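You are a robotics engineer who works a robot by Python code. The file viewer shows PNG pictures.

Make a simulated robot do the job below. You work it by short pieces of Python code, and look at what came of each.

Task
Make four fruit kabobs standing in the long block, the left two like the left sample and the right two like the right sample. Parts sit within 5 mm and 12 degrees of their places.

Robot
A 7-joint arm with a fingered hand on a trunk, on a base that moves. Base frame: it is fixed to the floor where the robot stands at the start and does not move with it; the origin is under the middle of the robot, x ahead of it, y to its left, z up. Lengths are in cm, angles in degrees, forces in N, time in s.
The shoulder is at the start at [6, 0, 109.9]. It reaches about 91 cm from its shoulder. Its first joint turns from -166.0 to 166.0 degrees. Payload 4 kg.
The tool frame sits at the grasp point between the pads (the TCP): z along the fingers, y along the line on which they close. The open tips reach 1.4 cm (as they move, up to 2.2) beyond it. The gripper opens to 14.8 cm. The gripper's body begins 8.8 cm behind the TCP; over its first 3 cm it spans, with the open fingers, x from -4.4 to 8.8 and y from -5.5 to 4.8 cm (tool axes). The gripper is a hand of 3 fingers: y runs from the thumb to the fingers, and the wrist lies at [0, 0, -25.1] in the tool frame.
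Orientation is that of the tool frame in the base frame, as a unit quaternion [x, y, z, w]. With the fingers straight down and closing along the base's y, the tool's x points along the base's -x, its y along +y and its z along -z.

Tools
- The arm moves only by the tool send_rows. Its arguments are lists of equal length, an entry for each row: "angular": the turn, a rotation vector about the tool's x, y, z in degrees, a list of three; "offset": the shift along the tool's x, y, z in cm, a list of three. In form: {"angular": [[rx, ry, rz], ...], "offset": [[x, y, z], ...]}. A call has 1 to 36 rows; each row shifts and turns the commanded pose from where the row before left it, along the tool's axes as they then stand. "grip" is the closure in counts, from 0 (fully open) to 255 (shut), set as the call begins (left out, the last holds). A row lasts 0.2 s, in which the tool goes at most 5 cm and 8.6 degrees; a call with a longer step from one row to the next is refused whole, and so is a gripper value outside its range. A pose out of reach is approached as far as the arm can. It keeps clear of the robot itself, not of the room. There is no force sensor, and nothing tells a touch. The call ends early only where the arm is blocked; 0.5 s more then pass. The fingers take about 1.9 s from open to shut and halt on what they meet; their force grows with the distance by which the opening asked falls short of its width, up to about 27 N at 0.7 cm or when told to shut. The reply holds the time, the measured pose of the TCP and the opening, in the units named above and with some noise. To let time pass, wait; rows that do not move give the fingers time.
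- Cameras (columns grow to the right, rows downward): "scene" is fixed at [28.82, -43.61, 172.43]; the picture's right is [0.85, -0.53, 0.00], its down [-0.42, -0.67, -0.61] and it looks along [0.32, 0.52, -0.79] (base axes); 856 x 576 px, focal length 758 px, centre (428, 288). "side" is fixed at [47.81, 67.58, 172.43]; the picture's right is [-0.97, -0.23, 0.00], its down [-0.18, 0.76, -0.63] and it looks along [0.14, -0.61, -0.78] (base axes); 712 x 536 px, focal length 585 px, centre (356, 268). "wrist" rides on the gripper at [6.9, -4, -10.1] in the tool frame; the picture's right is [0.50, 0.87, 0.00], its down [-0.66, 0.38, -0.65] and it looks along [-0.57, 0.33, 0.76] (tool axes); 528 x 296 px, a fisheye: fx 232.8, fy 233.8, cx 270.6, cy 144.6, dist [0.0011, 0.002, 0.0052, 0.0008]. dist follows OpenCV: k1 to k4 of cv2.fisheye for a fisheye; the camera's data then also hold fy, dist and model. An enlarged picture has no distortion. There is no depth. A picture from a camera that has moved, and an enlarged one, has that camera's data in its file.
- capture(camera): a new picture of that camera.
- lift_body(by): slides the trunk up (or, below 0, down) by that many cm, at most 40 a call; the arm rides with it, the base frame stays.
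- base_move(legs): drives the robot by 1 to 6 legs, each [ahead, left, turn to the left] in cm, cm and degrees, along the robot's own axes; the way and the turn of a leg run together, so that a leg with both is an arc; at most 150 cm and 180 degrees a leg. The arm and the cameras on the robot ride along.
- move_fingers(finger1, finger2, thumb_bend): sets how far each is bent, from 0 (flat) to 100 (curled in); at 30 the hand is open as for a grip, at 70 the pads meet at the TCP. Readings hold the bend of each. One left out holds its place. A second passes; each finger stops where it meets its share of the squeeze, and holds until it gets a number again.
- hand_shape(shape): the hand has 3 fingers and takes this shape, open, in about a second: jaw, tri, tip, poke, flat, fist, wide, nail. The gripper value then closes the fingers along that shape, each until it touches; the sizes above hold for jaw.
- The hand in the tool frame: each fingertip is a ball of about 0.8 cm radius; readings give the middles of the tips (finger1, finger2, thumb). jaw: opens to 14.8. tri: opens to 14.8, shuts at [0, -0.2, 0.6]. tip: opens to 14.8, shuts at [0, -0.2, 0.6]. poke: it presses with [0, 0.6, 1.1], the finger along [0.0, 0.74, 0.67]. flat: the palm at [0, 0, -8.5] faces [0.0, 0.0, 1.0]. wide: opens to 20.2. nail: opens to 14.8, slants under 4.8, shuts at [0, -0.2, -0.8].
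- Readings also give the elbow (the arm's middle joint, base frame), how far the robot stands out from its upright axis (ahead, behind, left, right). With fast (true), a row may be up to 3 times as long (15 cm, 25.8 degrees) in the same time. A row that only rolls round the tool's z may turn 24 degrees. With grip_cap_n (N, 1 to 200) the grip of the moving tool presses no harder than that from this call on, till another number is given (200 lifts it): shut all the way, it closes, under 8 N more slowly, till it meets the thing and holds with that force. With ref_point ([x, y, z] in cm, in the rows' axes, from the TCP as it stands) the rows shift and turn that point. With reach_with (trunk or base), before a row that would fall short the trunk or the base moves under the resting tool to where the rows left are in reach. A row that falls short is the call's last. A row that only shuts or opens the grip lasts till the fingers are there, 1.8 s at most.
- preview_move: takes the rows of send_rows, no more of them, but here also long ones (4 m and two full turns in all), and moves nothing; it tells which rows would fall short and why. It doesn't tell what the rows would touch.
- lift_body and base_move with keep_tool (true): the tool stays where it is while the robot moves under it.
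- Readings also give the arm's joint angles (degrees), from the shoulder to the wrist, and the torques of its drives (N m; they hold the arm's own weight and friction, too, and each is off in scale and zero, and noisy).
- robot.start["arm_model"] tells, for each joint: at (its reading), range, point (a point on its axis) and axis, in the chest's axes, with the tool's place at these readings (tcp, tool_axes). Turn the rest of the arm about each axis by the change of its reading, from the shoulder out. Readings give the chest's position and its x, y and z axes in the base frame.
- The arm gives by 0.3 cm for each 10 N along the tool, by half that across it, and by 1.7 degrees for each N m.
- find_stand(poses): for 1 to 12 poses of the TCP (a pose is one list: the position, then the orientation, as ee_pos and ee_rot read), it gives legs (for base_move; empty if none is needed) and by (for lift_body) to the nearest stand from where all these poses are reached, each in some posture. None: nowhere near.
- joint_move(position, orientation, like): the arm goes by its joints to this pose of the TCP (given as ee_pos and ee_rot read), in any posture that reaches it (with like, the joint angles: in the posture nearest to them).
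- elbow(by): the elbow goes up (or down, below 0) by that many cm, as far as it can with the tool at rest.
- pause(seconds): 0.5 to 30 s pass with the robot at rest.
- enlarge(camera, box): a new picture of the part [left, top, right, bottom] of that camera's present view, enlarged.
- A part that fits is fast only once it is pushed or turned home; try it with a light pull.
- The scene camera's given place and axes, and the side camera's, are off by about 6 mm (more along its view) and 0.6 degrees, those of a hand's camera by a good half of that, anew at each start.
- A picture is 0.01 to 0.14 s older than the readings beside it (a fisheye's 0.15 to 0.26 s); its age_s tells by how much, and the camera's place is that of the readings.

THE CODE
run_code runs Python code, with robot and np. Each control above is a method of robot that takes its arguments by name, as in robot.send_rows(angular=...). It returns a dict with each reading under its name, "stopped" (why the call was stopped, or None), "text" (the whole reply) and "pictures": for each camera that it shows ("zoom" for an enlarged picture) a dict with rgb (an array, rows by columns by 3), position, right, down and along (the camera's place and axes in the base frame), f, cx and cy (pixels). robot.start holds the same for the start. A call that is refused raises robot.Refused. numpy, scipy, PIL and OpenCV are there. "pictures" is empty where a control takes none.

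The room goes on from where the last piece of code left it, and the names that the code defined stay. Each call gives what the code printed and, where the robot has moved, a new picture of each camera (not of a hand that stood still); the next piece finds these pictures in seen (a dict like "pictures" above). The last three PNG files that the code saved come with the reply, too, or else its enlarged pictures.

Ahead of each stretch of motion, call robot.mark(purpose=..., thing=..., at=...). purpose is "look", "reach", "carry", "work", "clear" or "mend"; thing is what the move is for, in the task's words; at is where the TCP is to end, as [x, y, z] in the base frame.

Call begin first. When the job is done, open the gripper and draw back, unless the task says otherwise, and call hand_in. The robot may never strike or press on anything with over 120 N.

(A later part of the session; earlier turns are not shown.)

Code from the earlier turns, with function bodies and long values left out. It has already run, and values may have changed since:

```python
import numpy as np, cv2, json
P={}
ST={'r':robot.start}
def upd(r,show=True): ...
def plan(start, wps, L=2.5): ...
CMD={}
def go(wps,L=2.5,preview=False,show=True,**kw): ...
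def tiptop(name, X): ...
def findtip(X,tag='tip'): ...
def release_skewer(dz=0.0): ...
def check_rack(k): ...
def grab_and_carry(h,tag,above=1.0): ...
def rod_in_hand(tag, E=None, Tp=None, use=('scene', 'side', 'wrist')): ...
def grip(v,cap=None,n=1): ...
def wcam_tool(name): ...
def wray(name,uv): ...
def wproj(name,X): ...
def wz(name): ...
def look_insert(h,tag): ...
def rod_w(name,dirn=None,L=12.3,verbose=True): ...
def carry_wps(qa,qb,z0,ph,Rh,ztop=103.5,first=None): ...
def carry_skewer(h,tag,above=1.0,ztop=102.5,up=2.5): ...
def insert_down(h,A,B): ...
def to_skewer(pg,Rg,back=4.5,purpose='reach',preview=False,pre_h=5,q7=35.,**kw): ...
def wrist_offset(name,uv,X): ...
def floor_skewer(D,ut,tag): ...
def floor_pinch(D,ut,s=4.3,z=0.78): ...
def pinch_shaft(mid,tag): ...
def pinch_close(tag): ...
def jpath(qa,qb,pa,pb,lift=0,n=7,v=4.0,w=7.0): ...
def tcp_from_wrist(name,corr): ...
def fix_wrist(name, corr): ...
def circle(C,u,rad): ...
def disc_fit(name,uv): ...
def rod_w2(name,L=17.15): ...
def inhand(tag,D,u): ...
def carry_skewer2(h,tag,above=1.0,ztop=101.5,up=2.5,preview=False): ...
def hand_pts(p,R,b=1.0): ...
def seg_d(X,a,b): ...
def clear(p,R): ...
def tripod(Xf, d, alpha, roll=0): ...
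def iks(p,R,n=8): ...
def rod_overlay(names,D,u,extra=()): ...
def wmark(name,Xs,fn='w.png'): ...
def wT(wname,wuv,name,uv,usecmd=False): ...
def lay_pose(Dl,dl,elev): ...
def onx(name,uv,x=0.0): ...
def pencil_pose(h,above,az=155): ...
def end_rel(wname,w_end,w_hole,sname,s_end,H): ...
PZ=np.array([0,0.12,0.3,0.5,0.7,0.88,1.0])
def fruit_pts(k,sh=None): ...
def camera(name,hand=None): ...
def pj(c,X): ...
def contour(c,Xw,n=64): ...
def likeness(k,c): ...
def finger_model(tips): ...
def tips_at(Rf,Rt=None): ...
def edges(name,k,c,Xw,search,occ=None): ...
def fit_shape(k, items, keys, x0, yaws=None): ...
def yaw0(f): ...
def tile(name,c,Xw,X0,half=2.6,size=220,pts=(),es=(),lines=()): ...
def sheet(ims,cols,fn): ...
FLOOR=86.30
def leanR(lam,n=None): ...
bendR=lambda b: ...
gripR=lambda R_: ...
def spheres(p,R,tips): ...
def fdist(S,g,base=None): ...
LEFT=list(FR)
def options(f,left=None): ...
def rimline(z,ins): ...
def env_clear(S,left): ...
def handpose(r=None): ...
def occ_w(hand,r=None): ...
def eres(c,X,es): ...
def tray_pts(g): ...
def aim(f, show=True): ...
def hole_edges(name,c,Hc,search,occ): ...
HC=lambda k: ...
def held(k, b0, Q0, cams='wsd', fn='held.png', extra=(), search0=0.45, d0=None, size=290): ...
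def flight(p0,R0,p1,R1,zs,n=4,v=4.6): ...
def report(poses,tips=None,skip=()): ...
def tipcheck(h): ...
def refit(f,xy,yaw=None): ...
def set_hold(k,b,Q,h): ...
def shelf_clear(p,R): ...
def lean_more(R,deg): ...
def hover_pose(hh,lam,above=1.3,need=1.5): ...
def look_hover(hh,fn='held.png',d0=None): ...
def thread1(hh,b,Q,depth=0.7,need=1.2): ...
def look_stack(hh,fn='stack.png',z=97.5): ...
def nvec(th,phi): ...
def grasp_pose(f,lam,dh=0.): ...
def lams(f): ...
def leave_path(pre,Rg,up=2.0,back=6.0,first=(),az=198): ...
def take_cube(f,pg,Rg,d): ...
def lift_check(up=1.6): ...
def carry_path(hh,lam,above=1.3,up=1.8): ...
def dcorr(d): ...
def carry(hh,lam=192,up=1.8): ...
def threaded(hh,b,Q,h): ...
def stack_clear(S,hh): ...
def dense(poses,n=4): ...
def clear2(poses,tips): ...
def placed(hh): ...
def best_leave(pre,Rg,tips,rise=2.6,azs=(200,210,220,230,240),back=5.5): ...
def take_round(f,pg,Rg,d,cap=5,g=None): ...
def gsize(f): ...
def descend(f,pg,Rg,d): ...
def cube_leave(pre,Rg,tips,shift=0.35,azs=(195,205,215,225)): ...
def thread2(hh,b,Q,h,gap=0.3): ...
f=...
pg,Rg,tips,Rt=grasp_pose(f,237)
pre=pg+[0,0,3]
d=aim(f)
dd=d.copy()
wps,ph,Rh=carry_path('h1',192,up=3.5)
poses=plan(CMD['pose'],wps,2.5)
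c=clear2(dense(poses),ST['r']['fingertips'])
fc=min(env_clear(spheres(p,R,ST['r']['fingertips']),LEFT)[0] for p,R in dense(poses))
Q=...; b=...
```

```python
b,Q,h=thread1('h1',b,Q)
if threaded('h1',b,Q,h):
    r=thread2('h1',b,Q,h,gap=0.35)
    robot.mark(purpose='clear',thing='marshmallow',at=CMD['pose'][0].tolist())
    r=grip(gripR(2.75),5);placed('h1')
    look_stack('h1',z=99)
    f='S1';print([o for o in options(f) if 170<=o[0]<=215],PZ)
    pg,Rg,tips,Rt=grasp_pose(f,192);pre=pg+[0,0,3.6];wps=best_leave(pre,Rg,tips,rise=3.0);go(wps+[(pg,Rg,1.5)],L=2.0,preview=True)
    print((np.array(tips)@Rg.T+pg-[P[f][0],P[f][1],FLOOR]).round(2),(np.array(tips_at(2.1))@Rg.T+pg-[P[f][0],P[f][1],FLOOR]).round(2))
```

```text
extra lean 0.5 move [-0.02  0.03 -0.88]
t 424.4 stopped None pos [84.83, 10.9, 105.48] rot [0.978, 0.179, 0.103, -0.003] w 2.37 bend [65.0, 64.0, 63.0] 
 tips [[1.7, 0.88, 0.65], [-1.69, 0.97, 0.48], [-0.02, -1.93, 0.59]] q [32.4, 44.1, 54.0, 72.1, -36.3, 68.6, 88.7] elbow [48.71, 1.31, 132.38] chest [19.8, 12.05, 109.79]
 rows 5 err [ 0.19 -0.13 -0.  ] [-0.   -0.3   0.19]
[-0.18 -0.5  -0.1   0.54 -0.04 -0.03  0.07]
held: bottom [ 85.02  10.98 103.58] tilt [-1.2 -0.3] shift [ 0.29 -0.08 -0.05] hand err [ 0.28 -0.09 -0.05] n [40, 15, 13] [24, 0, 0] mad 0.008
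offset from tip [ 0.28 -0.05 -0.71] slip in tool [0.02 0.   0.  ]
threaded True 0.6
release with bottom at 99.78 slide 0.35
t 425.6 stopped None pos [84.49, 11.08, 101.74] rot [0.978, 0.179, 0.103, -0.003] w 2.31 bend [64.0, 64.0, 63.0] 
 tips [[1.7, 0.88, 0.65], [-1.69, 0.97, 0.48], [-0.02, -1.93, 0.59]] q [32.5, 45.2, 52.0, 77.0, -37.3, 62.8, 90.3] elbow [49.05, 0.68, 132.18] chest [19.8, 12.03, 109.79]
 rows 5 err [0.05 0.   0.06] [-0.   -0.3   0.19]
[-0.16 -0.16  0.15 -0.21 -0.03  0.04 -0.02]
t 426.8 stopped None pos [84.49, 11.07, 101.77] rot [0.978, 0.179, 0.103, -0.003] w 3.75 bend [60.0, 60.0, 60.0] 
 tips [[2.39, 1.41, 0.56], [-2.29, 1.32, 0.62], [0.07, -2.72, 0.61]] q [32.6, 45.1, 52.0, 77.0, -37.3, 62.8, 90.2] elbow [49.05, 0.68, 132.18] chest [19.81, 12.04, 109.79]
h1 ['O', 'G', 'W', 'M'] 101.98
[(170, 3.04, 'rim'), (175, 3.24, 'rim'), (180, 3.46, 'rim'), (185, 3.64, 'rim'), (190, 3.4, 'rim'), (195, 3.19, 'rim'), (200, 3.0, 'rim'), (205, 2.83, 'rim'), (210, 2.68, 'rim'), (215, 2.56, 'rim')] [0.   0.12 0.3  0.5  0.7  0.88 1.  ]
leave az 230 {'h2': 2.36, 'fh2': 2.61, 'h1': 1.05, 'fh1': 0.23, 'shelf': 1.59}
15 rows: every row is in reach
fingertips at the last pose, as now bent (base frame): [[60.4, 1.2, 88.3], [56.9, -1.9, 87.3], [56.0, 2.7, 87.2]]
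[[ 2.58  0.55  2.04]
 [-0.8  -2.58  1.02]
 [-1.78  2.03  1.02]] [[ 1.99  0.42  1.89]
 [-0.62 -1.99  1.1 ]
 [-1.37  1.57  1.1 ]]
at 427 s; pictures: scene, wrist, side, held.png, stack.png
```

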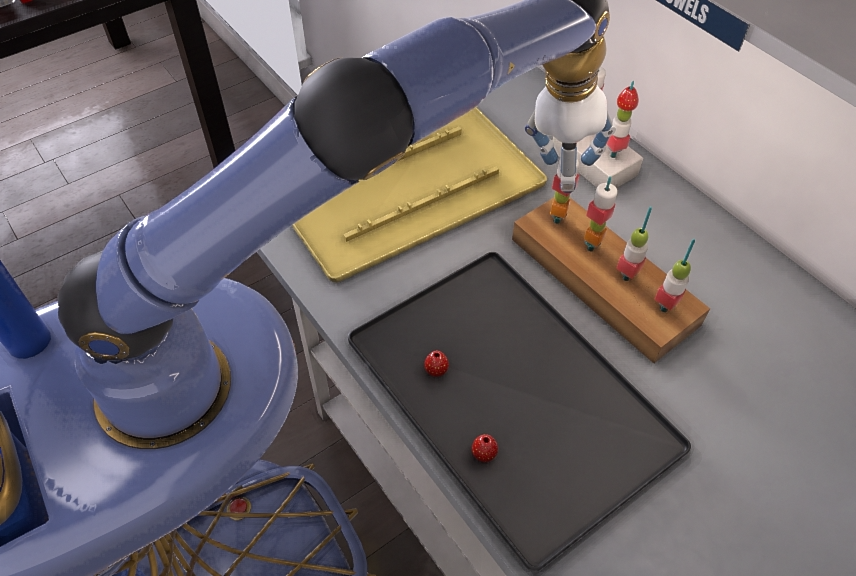

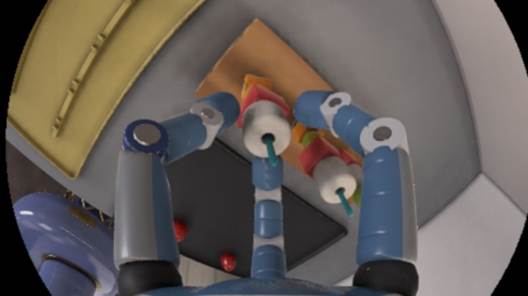

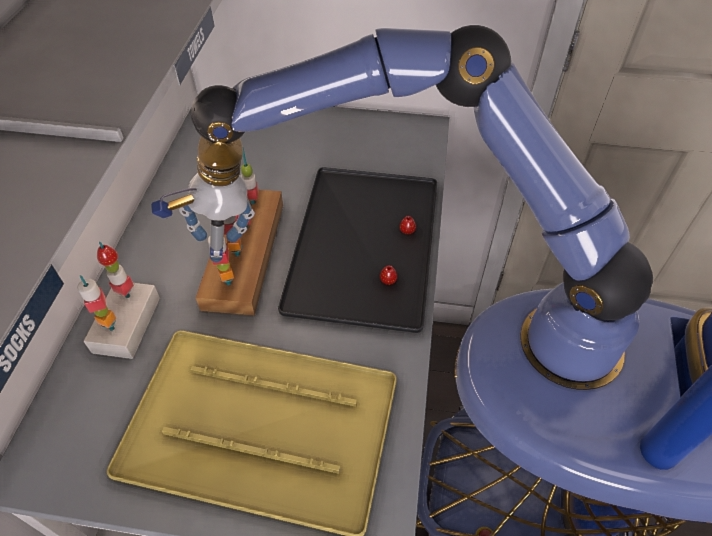

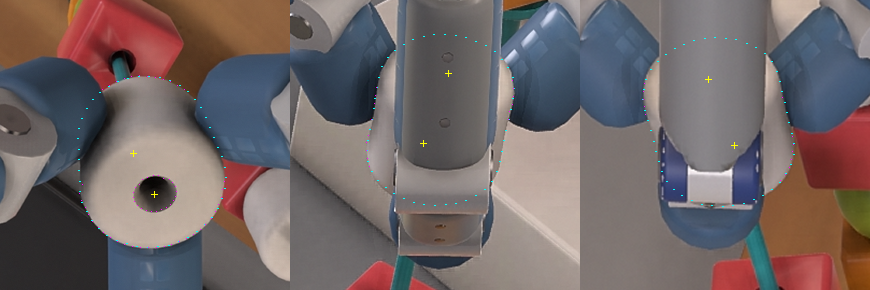

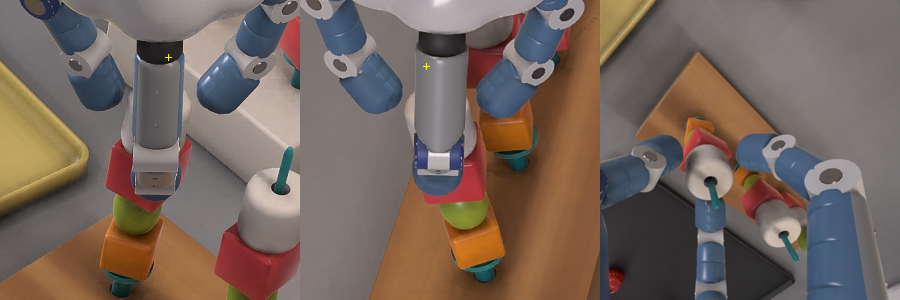

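```python
report(plan(CMD['pose'],wps,2.0),tips)
robot.mark(purpose='reach',thing='strawberry',at=pg.tolist())
r=go(wps,L=2.0)
d=aim(f)
look_stack('h1')
```

```text
{'h3': 8.3, 'h4': 14.7, 'h2': 2.6, 'h1': 1.1, 'shelf': 1.6, 'fruit': 1.7}
t 429.9 stopped None pos [57.67, 0.68, 91.91] rot [0.925, 0.357, 0.125, 0.021] w 3.77 bend [59.0, 60.0, 60.0] 
 tips [[2.39, 1.41, 0.56], [-2.45, 1.28, 0.64], [0.07, -2.72, 0.61]] q [88.6, 23.6, 69.1, 140.4, -38.2, 22.5, 58.8] elbow [29.72, -2.25, 140.18] chest [19.8, 12.04, 109.82]
 rows 13 err [ 0.22 -0.08  0.07] [-0.14 -0.1   0.19]
hand error [ 0.23 -0.07 -0.02] reading [ 0.22 -0.08  0.07] [('S1', 50)] mad 0.011
at 430 s; pictures: scene, wrist, side, aim.png, stack.png
```

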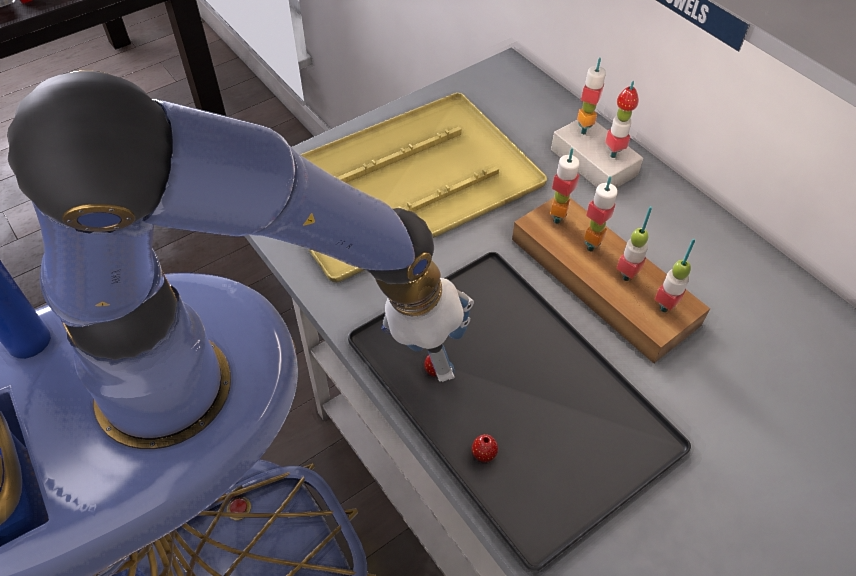

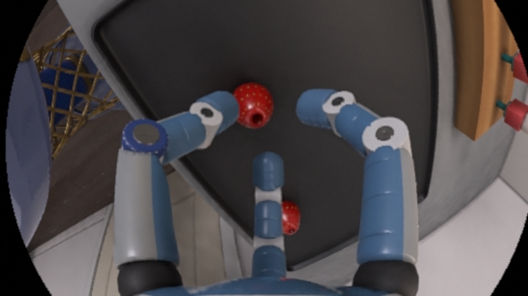

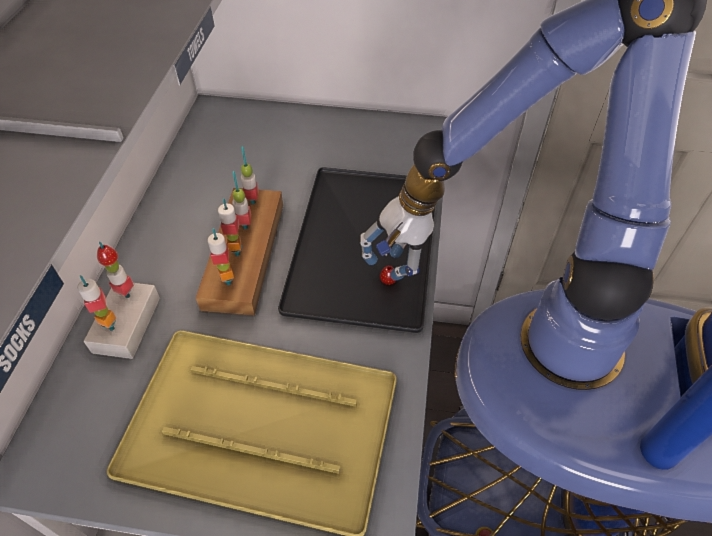

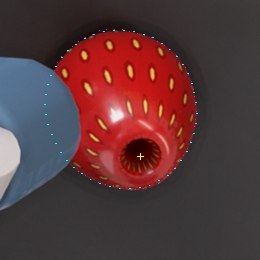

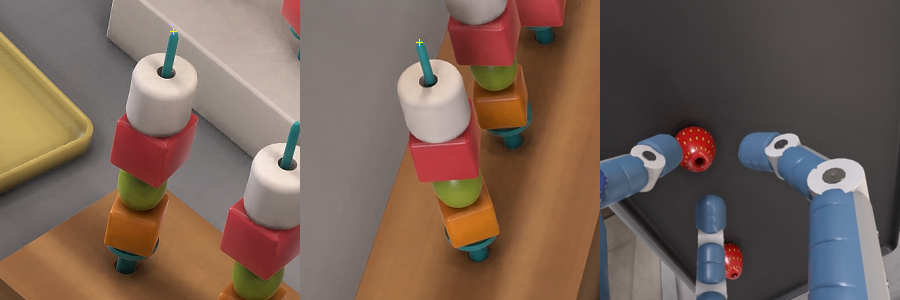

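```python
dd=d.copy();dd[:2]*=0.8;dd[2]=0.0
b,Q,h=take_round(f,pg,Rg,dd)
```

```text
t 431.3 stopped None pos [57.53, 0.74, 88.33] rot [0.925, 0.357, 0.124, 0.021] w 3.82 bend [59.0, 60.0, 60.0] 
 tips [[2.39, 1.41, 0.56], [-2.45, 1.28, 0.64], [0.07, -2.72, 0.61]] q [74.8, 25.3, 53.0, 141.7, -46.7, 15.3, 65.8] elbow [32.99, -2.7, 139.06] chest [19.77, 12.04, 109.82]
 rows 5 err [ 0.26 -0.08  0.09] [-0.18  0.    0.19]
t 432.0 stopped None pos [57.57, 0.71, 88.29] rot [0.925, 0.357, 0.124, 0.022] w 2.68 bend [63.0, 62.0, 62.0] 
 tips [[1.81, 1.12, 0.65], [-1.96, 1.11, 0.58], [-0.02, -2.23, 0.66]] q [74.5, 25.2, 52.7, 141.7, -46.9, 15.1, 66.0] elbow [32.99, -2.7, 139.06] chest [19.79, 12.04, 109.81]
[0.65, -7.75, 1.48, -2.98, 0.05, -0.13, -0.05]
held: bottom [57.67  0.69 86.27] tilt [0.1 0.1] shift [ 0.07 -0.1  -0.03] hand err [ 0.2  -0.12 -0.04] n [36, 11, 11] [24, 0, 0] mad 0.013
in tool: bottom [-0.28 -0.11  1.91] axis [ 0.217  0.127 -0.968] lean 14.6
at 432 s; pictures: scene, wrist, side, held.png
```

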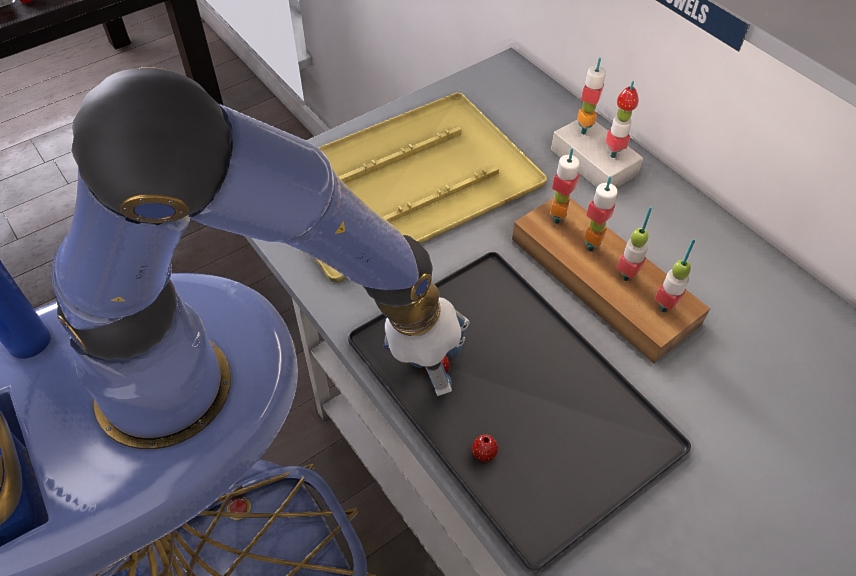

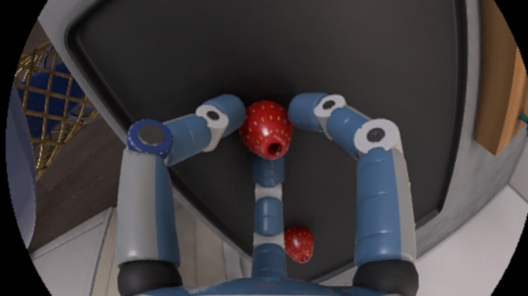

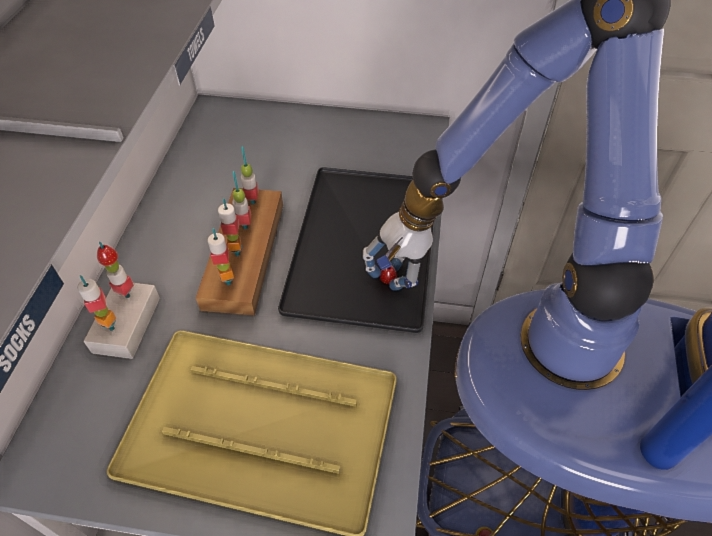

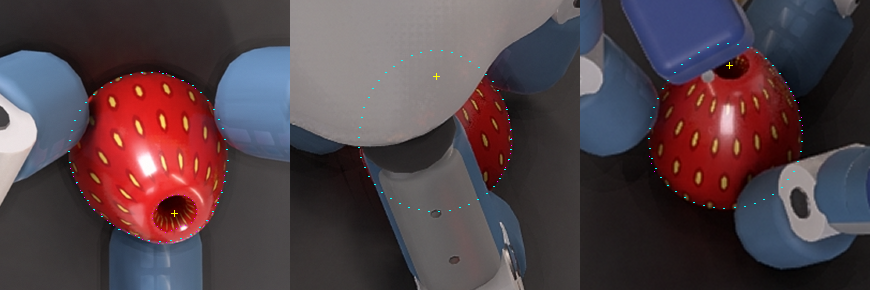

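```python
r=upd(robot.pause(seconds=0.5))
b,Q,h,_=held('S',b,Q,d0=dd,fn=None);set_hold('S',b,Q,h)
LEFT.remove(f)
if np.degrees(np.arccos(Q[2,2]))<7: ok=lift_check()
```

```text
t 432.5 stopped None pos [57.57, 0.7, 88.29] rot [0.925, 0.357, 0.124, 0.022] w 2.73 bend [63.0, 63.0, 62.0] 
 tips [[1.78, 1.0, 0.55], [-1.85, 1.03, 0.45], [-0.02, -2.23, 0.66]] q [74.5, 25.2, 52.7, 141.8, -46.9, 15.0, 66.0] elbow [32.93, -2.82, 139.3] chest [19.79, 12.04, 109.81]
held: bottom [57.67  0.68 86.33] tilt [-1.2  1.4] shift [-0.03  0.03  0.06] hand err [ 0.22 -0.1   0.02] n [34, 11, 14] [24, 0, 0] mad 0.011
in tool: bottom [-0.3  -0.09  1.91] axis [ 0.217  0.096 -0.972] lean 13.7
t 433.6 stopped None pos [57.45, 0.77, 89.69] rot [0.926, 0.356, 0.124, 0.023] w 2.84 bend [64.0, 63.0, 62.0] 
 tips [[1.78, 1.0, 0.55], [-1.81, 0.98, 0.62], [-0.01, -2.17, 0.63]] q [80.4, 24.1, 59.6, 141.4, -42.3, 18.0, 62.2] elbow [31.47, -2.53, 139.75] chest [19.79, 12.03, 109.81]
 rows 3 err [ 0.18 -0.05 -0.15] [-0.38 -0.06  0.01]
held: bottom [57.7   0.78 87.83] tilt [-1.5  0.4] shift [ 0.24 -0.03 -0.08] hand err [ 0.26 -0.06 -0.13] n [43, 11, 23] [24, 0, 0] mad 0.011
in tool: bottom [-0.27 -0.15  1.87] axis [ 0.201  0.105 -0.974] lean 13.1
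slip 0.08 1.1
at 434 s; pictures: scene, wrist, side, lift.png
```

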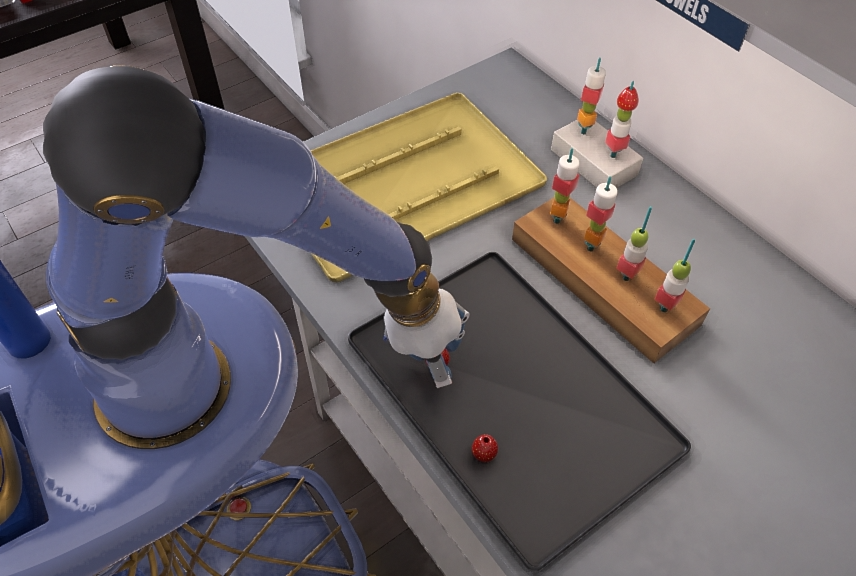

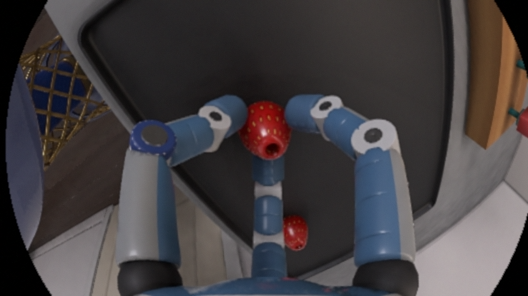

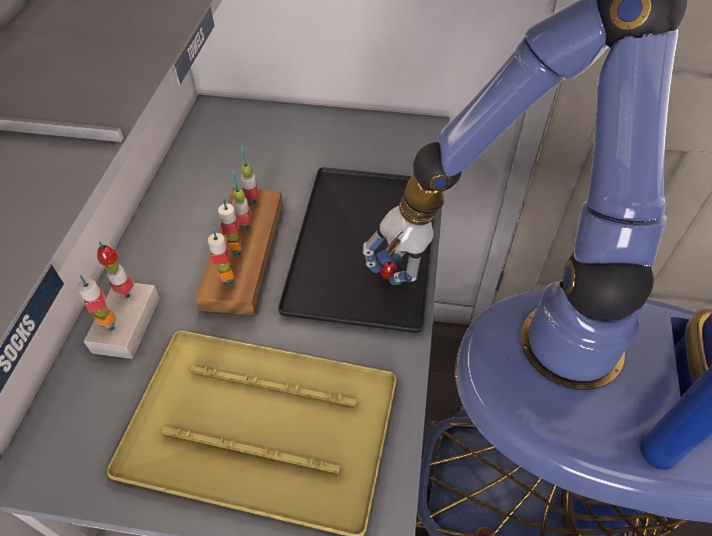

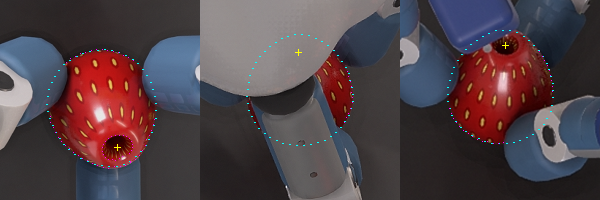

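```python
wps,ph,Rh=carry_path('h3',188,up=1.8);poses=plan(CMD['pose'],wps,2.5);c=clear2(dense(poses),ST['r']['fingertips']);print(c)
if min(c.values())>1.2: b,Q,h=carry('h3',lam=188,up=1.8)
```

```text
{'h3': 2.01, 'shelf': 1.52}
{'h3': 2.0, 'h4': 4.6, 'h2': 4.5, 'h1': 10.3, 'shelf': 1.5, 'fruit': 6.0}
piece clear {'h3': 1.1, 'h4': 5.6, 'h2': 5.5, 'h1': 11.8}
t 436.5 stopped None pos [86.28, -2.34, 107.35] rot [0.946, 0.304, 0.112, 0.02] w 2.73 bend [63.0, 63.0, 62.0] 
 tips [[1.78, 1.0, 0.55], [-1.94, 0.95, 0.6], [0.05, -2.21, 0.64]] q [41.1, 49.5, 55.9, 59.3, -38.3, 74.8, 58.6] elbow [48.24, -3.34, 129.89] chest [19.8, 12.03, 109.81]
 rows 12 err [ 0.01  0.16 -0.13] [-0.08  0.02  0.02]
held: bottom [ 86.4   -2.43 105.41] tilt [0.9 0.2] shift [ 0.04  0.06 -0.18] hand err [ 0.02  0.11 -0.13] n [38, 24, 23] [24, 17, 24] mad 0.012
offset from tip [0.01 0.05 1.12]
in tool: bottom [-0.31 -0.11  1.9 ] axis [ 0.215  0.112 -0.97 ] lean 14.0
slip [-0.04  0.04  0.04]
at 437 s; pictures: scene, wrist, side, held.png
```

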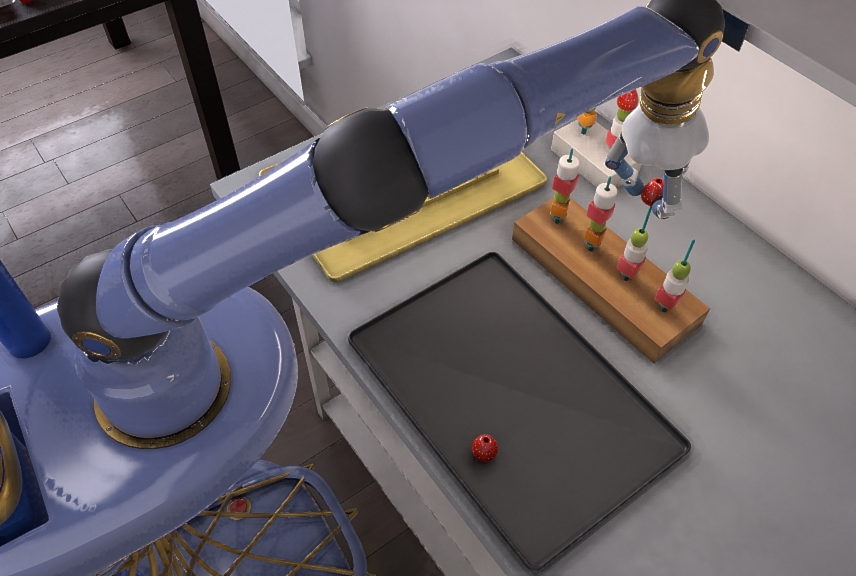

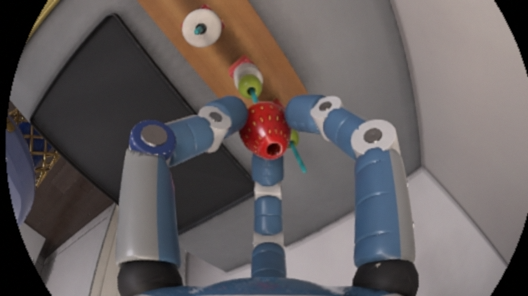

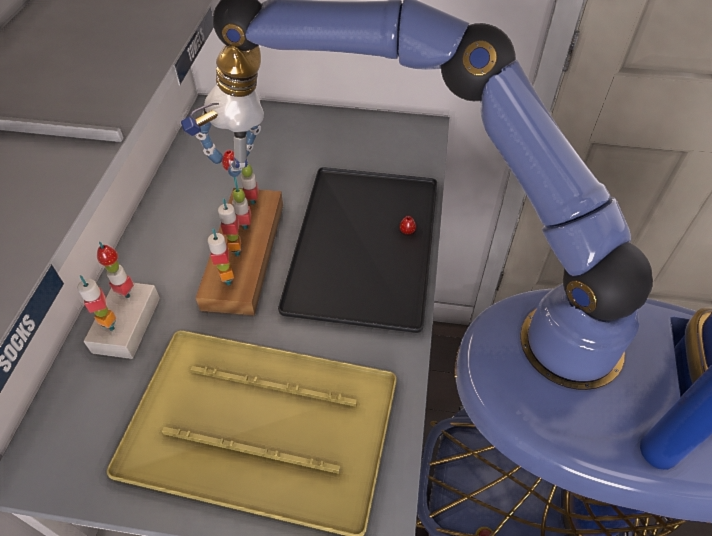

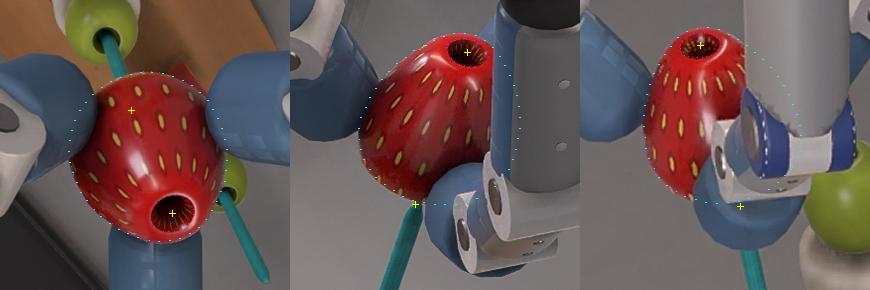

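```python
b,Q,h=thread1('h3',b,Q)
if threaded('h3',b,Q,h):
    r=thread2('h3',b,Q,h)
    robot.mark(purpose='clear',thing='strawberry',at=CMD['pose'][0].tolist())
    r=grip(gripR(2.78),5);placed('h3')
    look_stack('h3',z=100)
    f='S2';print([o for o in options(f) if 170<=o[0]<=215])
    pg,Rg,tips,Rt=grasp_pose(f,188);pre=pg+[0,0,3.6];wps=best_leave(pre,Rg,tips,rise=4.2,azs=(200,210,220));go(wps+[(pg,Rg,1.5)],L=2.0,preview=True)
```

```text
extra lean 0.0 move [-0.01 -0.05 -0.67]
t 437.8 stopped None pos [86.33, -2.69, 105.48] rot [0.945, 0.303, 0.12, 0.021] w 2.73 bend [63.0, 63.0, 62.0] 
 tips [[1.78, 1.0, 0.55], [-1.94, 0.95, 0.6], [0.05, -2.21, 0.64]] q [43.2, 50.5, 57.5, 63.1, -40.2, 71.4, 60.1] elbow [47.68, -4.36, 130.08] chest [19.81, 12.03, 109.86]
 rows 5 err [ 0.11 -0.13 -0.17] [-0.08  0.05 -0.05]
[-0.74  0.39  0.63  0.3   0.05 -0.12 -0.07]
held: bottom [ 86.5   -2.65 103.63] tilt [-0.1  0.2] shift [ 0.13 -0.06 -0.09] hand err [ 0.11 -0.08 -0.11] n [42, 25, 23] [24, 15, 24] mad 0.012
offset from tip [ 0.11 -0.17 -0.66] slip in tool [ 0.03 -0.   -0.01]
threaded True 0.2
release with bottom at 100.13 slide 0.3
t 439.2 stopped None pos [86.45, -2.41, 102.17] rot [0.945, 0.303, 0.12, 0.021] w 2.73 bend [63.0, 63.0, 62.0] 
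 tips [[1.78, 1.0, 0.55], [-1.94, 0.95, 0.6], [0.05, -2.21, 0.64]] q [43.6, 51.7, 55.7, 67.1, -40.9, 66.5, 61.4] elbow [47.9, -4.6, 129.02] chest [19.81, 12.03, 109.86]
 rows 5 err [0.31 0.02 0.02] [-0.08  0.05 -0.05]
[ 0.27 -0.45  0.17  0.03 -0.01 -0.03  0.01]
t 440.4 stopped None pos [86.43, -2.41, 102.2] rot [0.945, 0.303, 0.12, 0.021] w 3.93 bend [59.0, 60.0, 59.0] 
 tips [[2.4, 1.38, 0.56], [-2.42, 1.33, 0.57], [0.01, -2.83, 0.62]] q [43.6, 51.6, 55.8, 67.1, -40.9, 66.5, 61.4] elbow [47.9, -4.6, 129.02] chest [19.81, 12.03, 109.86]
h3 ['W', 'M', 'G', 'S'] 103.04
[(170, 1.24, 'rim'), (175, 1.41, 'rim'), (180, 1.6, 'rim'), (185, 1.74, 'rim'), (190, 1.55, 'rim'), (195, 1.37, 'rim'), (200, 1.21, 'rim'), (205, 1.07, 'rim'), (210, 0.95, 'rim'), (215, 0.85, 'rim')]
leave az 200 {'h3': 1.22, 'fh3': 0.08, 'h2': 2.73, 'fh2': 1.96, 'shelf': 2.07}
17 rows: every row is in reach
fingertips at the last pose, as now bent (base frame): [[59.1, -12.2, 88.3], [55.4, -15.1, 87.2], [54.7, -10.3, 87.2]]
at 440 s; pictures: scene, wrist, side, held.png, stack.png
```

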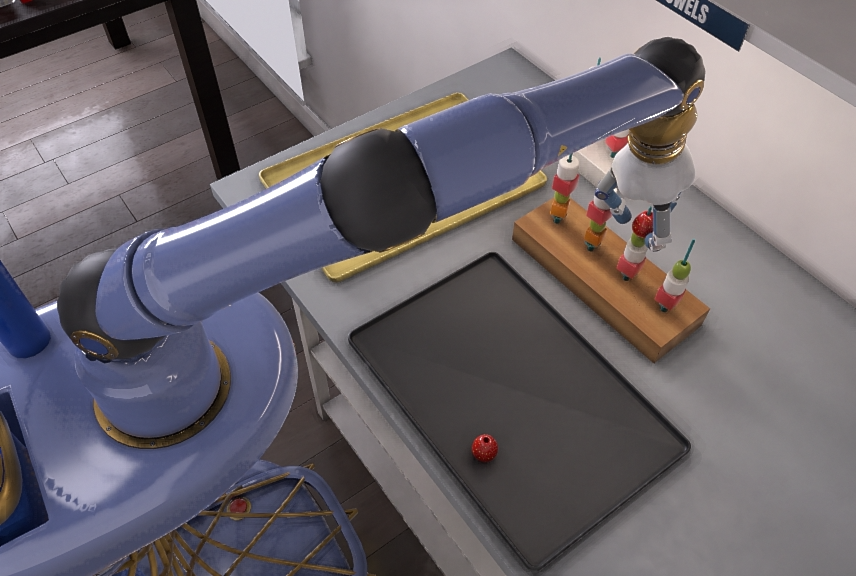

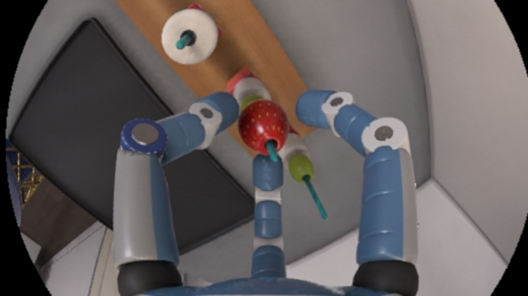

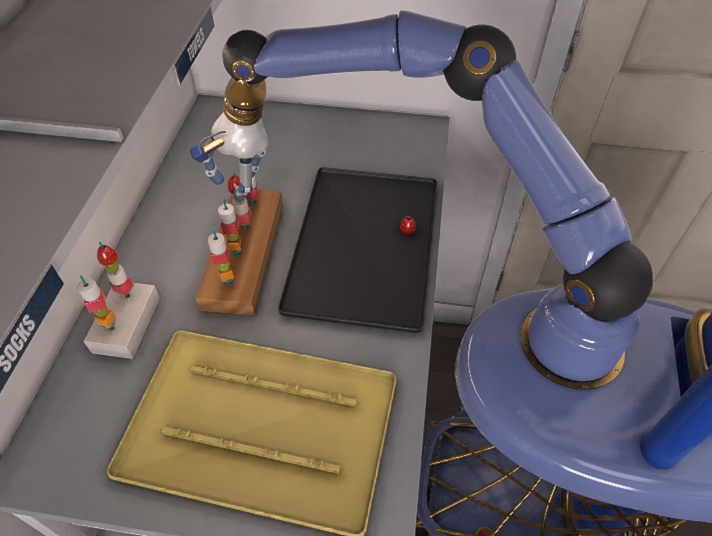

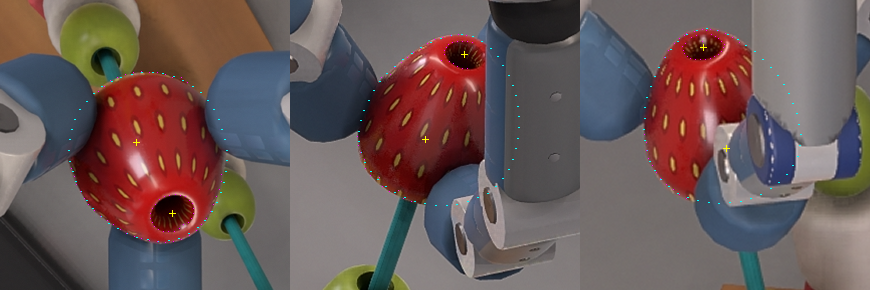

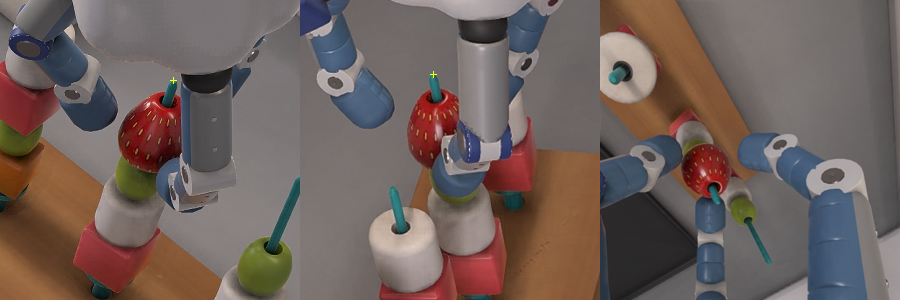

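```python
report(plan(CMD['pose'],wps,2.0),tips)
robot.mark(purpose='reach',thing='strawberry',at=pg.tolist())
r=go(wps,L=2.0)
d=aim(f)
look_stack('h3')
```

```text
{'h3': 1.4, 'h4': 3.0, 'h2': 2.8, 'h1': 8.3, 'shelf': 2.1, 'fruit': 1.7}
t 443.6 stopped None pos [56.36, -12.53, 91.79] rot [0.938, 0.323, 0.124, 0.026] w 3.96 bend [59.0, 59.0, 59.0] 
 tips [[2.4, 1.38, 0.56], [-2.42, 1.33, 0.57], [0.01, -2.83, 0.62]] q [100.9, 35.1, 65.3, 127.7, -40.7, 32.1, 43.3] elbow [25.19, -8.48, 136.59] chest [19.8, 12.02, 109.87]
 rows 14 err [ 0.21 -0.07 -0.05] [-0.2  -0.08 -0.02]
hand error [ 0.24 -0.02  0.15] reading [ 0.21 -0.07 -0.05] [('S2', 52)] mad 0.009
at 444 s; pictures: scene, wrist, side, aim.png, stack.png
```

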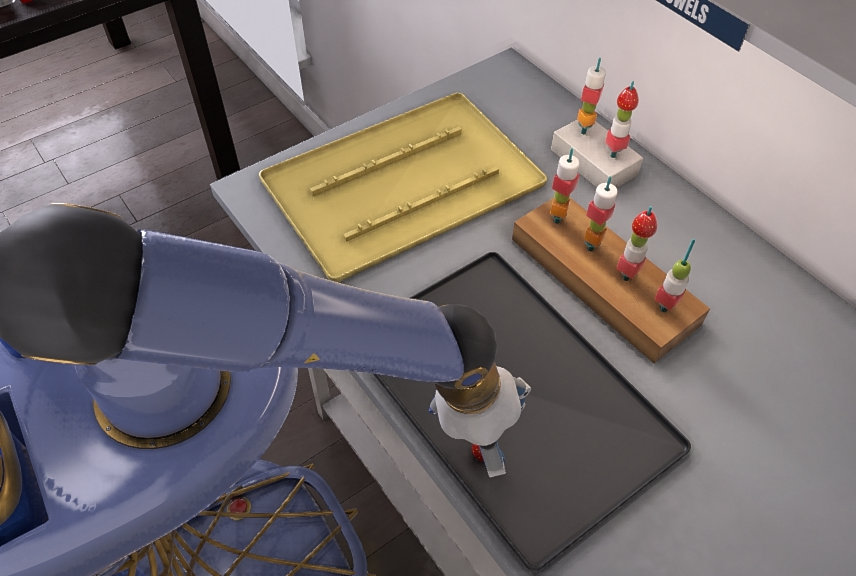

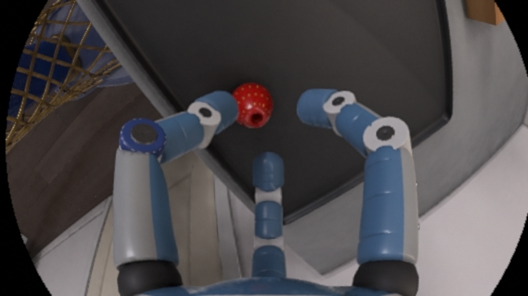

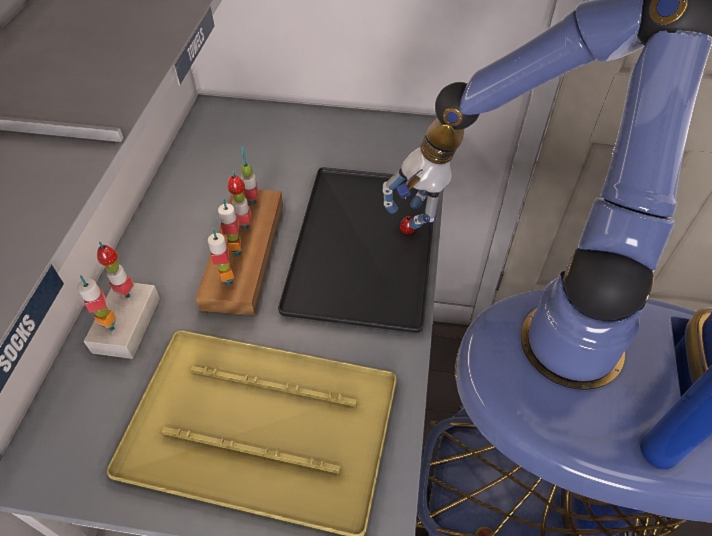

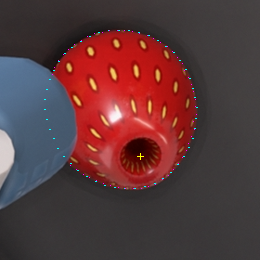

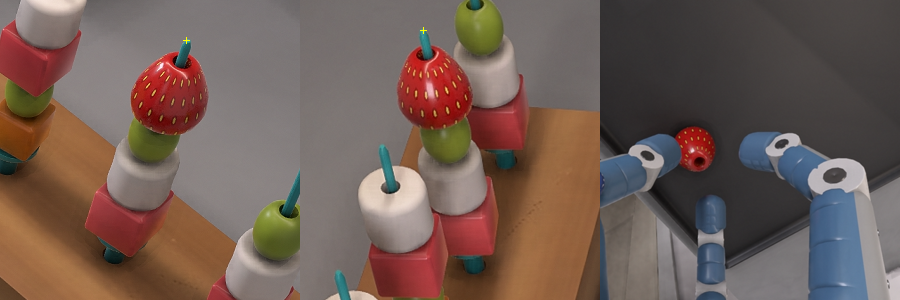

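```python
dd=np.array([0.19,-0.07,-0.02])
b,Q,h=take_round(f,pg,Rg,dd)
```

```text
t 445.0 stopped None pos [56.23, -12.39, 88.28] rot [0.938, 0.323, 0.124, 0.026] w 3.98 bend [59.0, 59.0, 59.0] 
 tips [[2.4, 1.38, 0.56], [-2.42, 1.33, 0.57], [0.01, -2.83, 0.62]] q [94.6, 36.9, 56.8, 129.0, -45.8, 26.3, 46.8] elbow [27.04, -9.82, 135.47] chest [19.79, 12.03, 109.87]
 rows 5 err [ 0.27 -0.    0.02] [-0.2  -0.08 -0.02]
t 446.1 stopped None pos [56.23, -12.4, 88.23] rot [0.938, 0.324, 0.124, 0.026] w 2.89 bend [64.0, 63.0, 62.0] 
 tips [[1.66, 0.94, 0.52], [-1.86, 1.06, 0.5], [0.0, -2.12, 0.49]] q [94.5, 36.9, 56.7, 129.0, -45.9, 26.2, 46.9] elbow [27.04, -9.82, 135.47] chest [19.8, 12.03, 109.86]
[0.03, -9.37, 2.8, -3.27, 0.04, -0.24, -0.02]
held: bottom [ 56.39 -12.44  86.26] tilt [-0.2 -0.5] shift [ 0.09 -0.02 -0.04] hand err [ 0.21  0.   -0.04] n [41, 9, 22] [24, 0, 17] mad 0.01
in tool: bottom [-0.28 -0.07  1.95] axis [ 0.208  0.131 -0.969] lean 14.3
at 446 s; pictures: scene, wrist, side, held.png
```

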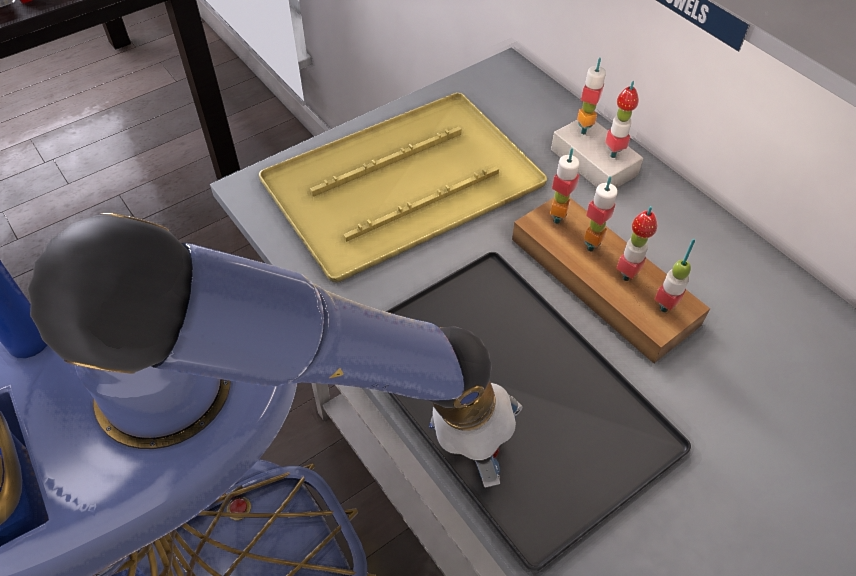

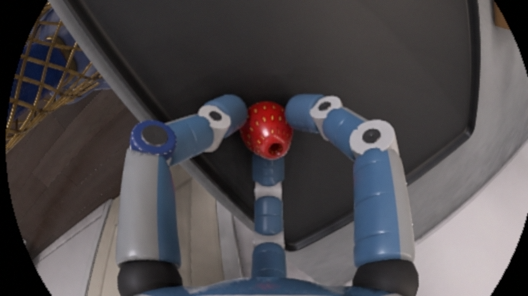

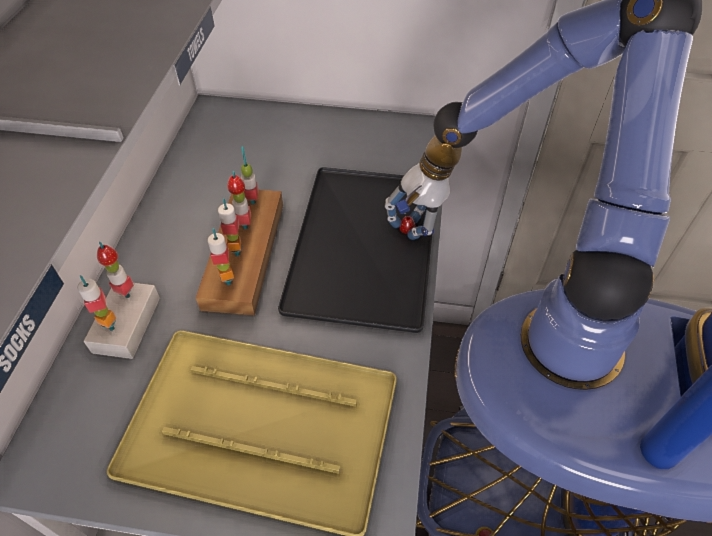

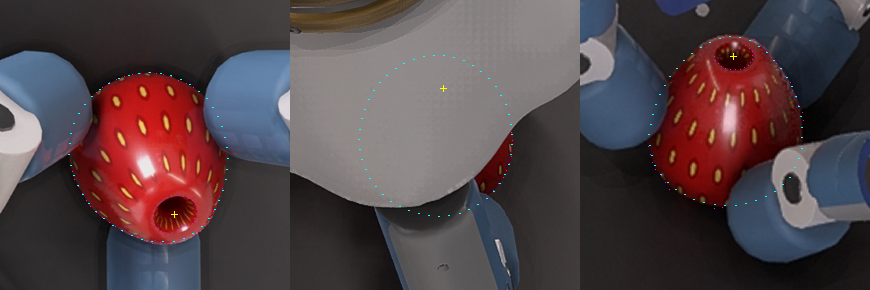

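```python
LEFT.remove(f)
wps,ph,Rh=carry_path('h4',188,up=3.2);poses=plan(CMD['pose'],wps,2.5);c=clear2(dense(poses),ST['r']['fingertips']);print(c);go(wps,L=2.5,preview=True)
if min(c.values())>1.2: b,Q,h=carry('h4',lam=188,up=3.2)
```

```text
{'h4': 2.19, 'shelf': 1.87}
13 rows: every row is in reach
fingertips at the last pose, as now bent (base frame): [[89.0, -8.8, 107.5], [86.5, -11.3, 106.8], [85.9, -7.6, 106.8]]
{'h3': 4.6, 'h4': 2.2, 'h2': 10.4, 'h1': 16.3, 'shelf': 1.9, 'fruit': 2.7}
piece clear {'h3': 5.6, 'h4': 1.1, 'h2': 12.1, 'h1': 18.8}
t 449.1 stopped None pos [87.16, -9.24, 107.47] rot [0.932, 0.339, 0.122, 0.025] w 2.76 bend [64.0, 63.0, 62.0] 
 tips [[1.6, 0.9, 0.55], [-1.86, 1.06, 0.5], [0.0, -2.12, 0.49]] q [42.8, 55.6, 57.9, 47.3, -41.2, 79.5, 45.6] elbow [48.97, -5.36, 127.1] chest [19.81, 12.03, 109.82]
 rows 13 err [ 0.14 -0.1  -0.07] [ 0.18 -0.03 -0.26]
held: bottom [ 87.3   -9.38 105.55] tilt [-1.5  0.8] shift [ 0.02 -0.16 -0.04] hand err [ 0.09 -0.1  -0.06] n [40, 32, 25] [24, 24, 24] mad 0.011
offset from tip [ 0.06 -0.18  1.26]
in tool: bottom [-0.35 -0.02  1.91] axis [ 0.199  0.104 -0.975] lean 13.0
slip [-0.07  0.05 -0.03]
at 449 s; pictures: scene, wrist, side, held.png
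```

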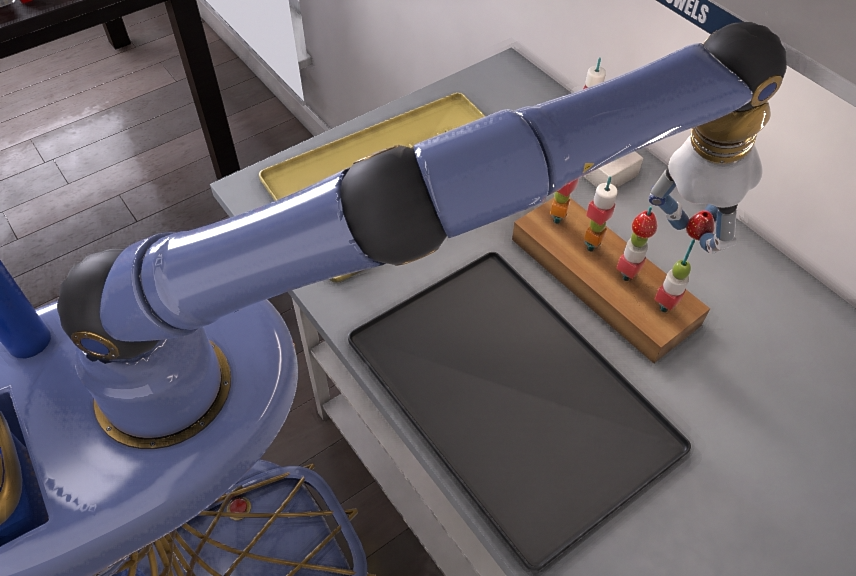

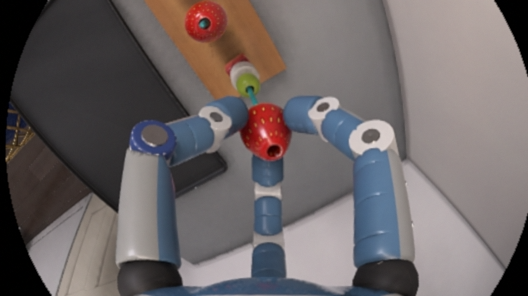

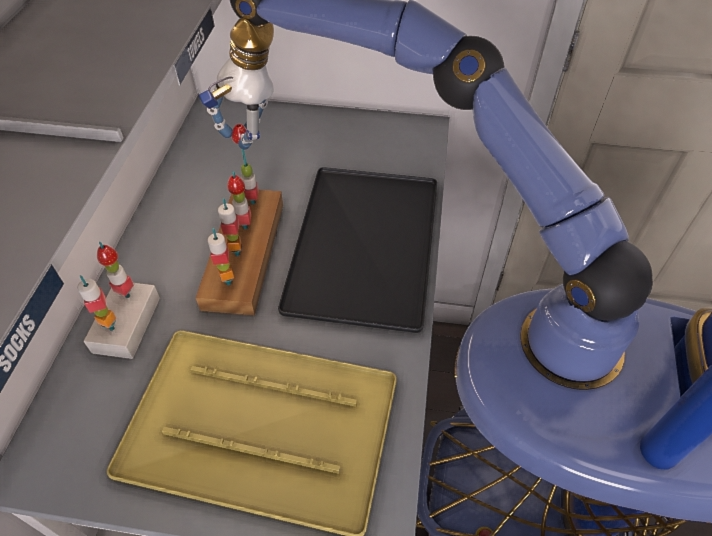

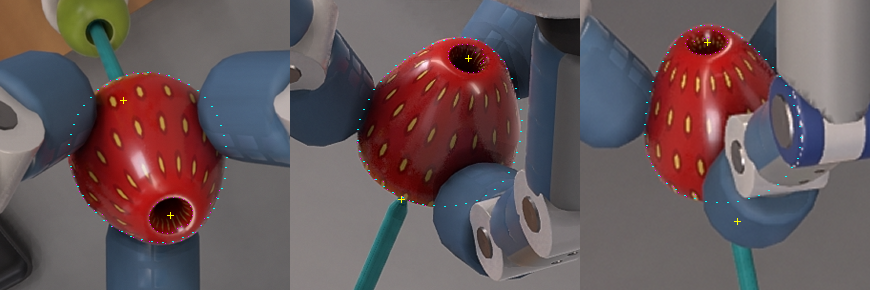

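```python
b,Q,h=thread1('h4',b,Q)
if threaded('h4',b,Q,h):
    r=thread2('h4',b,Q,h)
    robot.mark(purpose='clear',thing='strawberry',at=CMD['pose'][0].tolist())
    r=grip(gripR(2.85),5);placed('h4')
    look_stack('h4',z=100)
    pc,Rc=CMD['pose'];bx=np.array([np.cos(np.radians(198)),np.sin(np.radians(198)),0]);pend=np.array([64.,-13.,110.])
    wps=[(pc+[0,0,4.3],Rc,2.0),(pc+[0,0,5.2]+bx*5.5,Rc,2.8),(pend,Rc,4.2)];poses=plan(CMD['pose'],wps,2.0)
    print(clear2(dense([CMD['pose']]+poses),tips_at(2.85)),np.round([p for p,R in poses],1));go(wps,L=2.0,preview=True)
```

```text
extra lean 0.0 move [-0.06  0.18 -0.81]
t 450.4 stopped None pos [87.2, -9.0, 105.6] rot [0.934, 0.339, 0.112, 0.018] w 2.76 bend [64.0, 63.0, 62.0] 
 tips [[1.65, 0.91, 0.55], [-2.0, 0.97, 0.51], [0.0, -2.12, 0.49]] q [42.0, 57.1, 56.8, 47.4, -41.2, 79.2, 45.8] elbow [49.61, -5.13, 126.34] chest [19.81, 12.03, 109.82]
 rows 5 err [ 0.19 -0.02  0.  ] [-0.24 -0.15 -0.27]
[ 0.01 -0.02  0.17 -0.09  0.16  0.01 -0.03]
held: bottom [ 87.36  -9.16 103.62] tilt [0.4 0.5] shift [ 0.21 -0.05 -0.04] hand err [ 0.2  -0.06 -0.06] n [40, 32, 25] [24, 24, 24] mad 0.013
offset from tip [ 0.12  0.04 -0.67] slip in tool [ 0.01 -0.   -0.01]
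threaded True 0.5
release with bottom at 100.13 slide 0.3
t 451.8 stopped None pos [87.08, -9.03, 102.19] rot [0.934, 0.339, 0.112, 0.018] w 2.76 bend [64.0, 63.0, 62.0] 
 tips [[1.65, 0.91, 0.55], [-2.0, 0.97, 0.51], [0.0, -2.12, 0.49]] q [44.1, 57.7, 55.7, 53.6, -41.3, 73.6, 47.2] elbow [49.24, -6.57, 126.16] chest [19.81, 12.03, 109.82]
 rows 5 err [ 0.18 -0.01  0.08] [-0.24 -0.15 -0.27]
[ 0.16 -0.28  0.24  0.14 -0.01 -0.04  0.  ]
t 452.9 stopped None pos [87.07, -9.04, 102.23] rot [0.934, 0.339, 0.112, 0.018] w 4.14 bend [59.0, 59.0, 59.0] 
 tips [[2.39, 1.42, 0.57], [-2.37, 1.33, 0.62], [-0.01, -2.8, 0.5]] q [44.1, 57.7, 55.7, 53.5, -41.3, 73.7, 47.2] elbow [49.24, -6.57, 126.16] chest [19.81, 12.03, 109.82]
h4 ['W', 'M', 'G', 'S'] 103.04
{'h3': 2.95, 'fh3': 1.64, 'h4': 1.33, 'fh4': 0.16, 'shelf': 1.38} [[ 86.9  -9.  102.6]
 [ 86.9  -9.  103.9]
 [ 86.6  -9.1 105.6]
 [ 85.1  -9.6 106.6]
 [ 82.6 -10.3 107.1]
 [ 79.3 -11.  107.7]
 [ 75.5 -11.5 108.2]
 [ 71.6 -12.  108.8]
 [ 67.7 -12.5 109.4]
 [ 65.  -12.9 109.9]
 [ 64.  -13.  110. ]]
11 rows: every row is in reach
fingertips at the last pose, as now bent (base frame): [[66.9, -12.6, 110.0], [63.3, -15.7, 109.0], [62.4, -10.9, 109.2]]
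at 453 s; pictures: scene, wrist, side, held.png, stack.png
```

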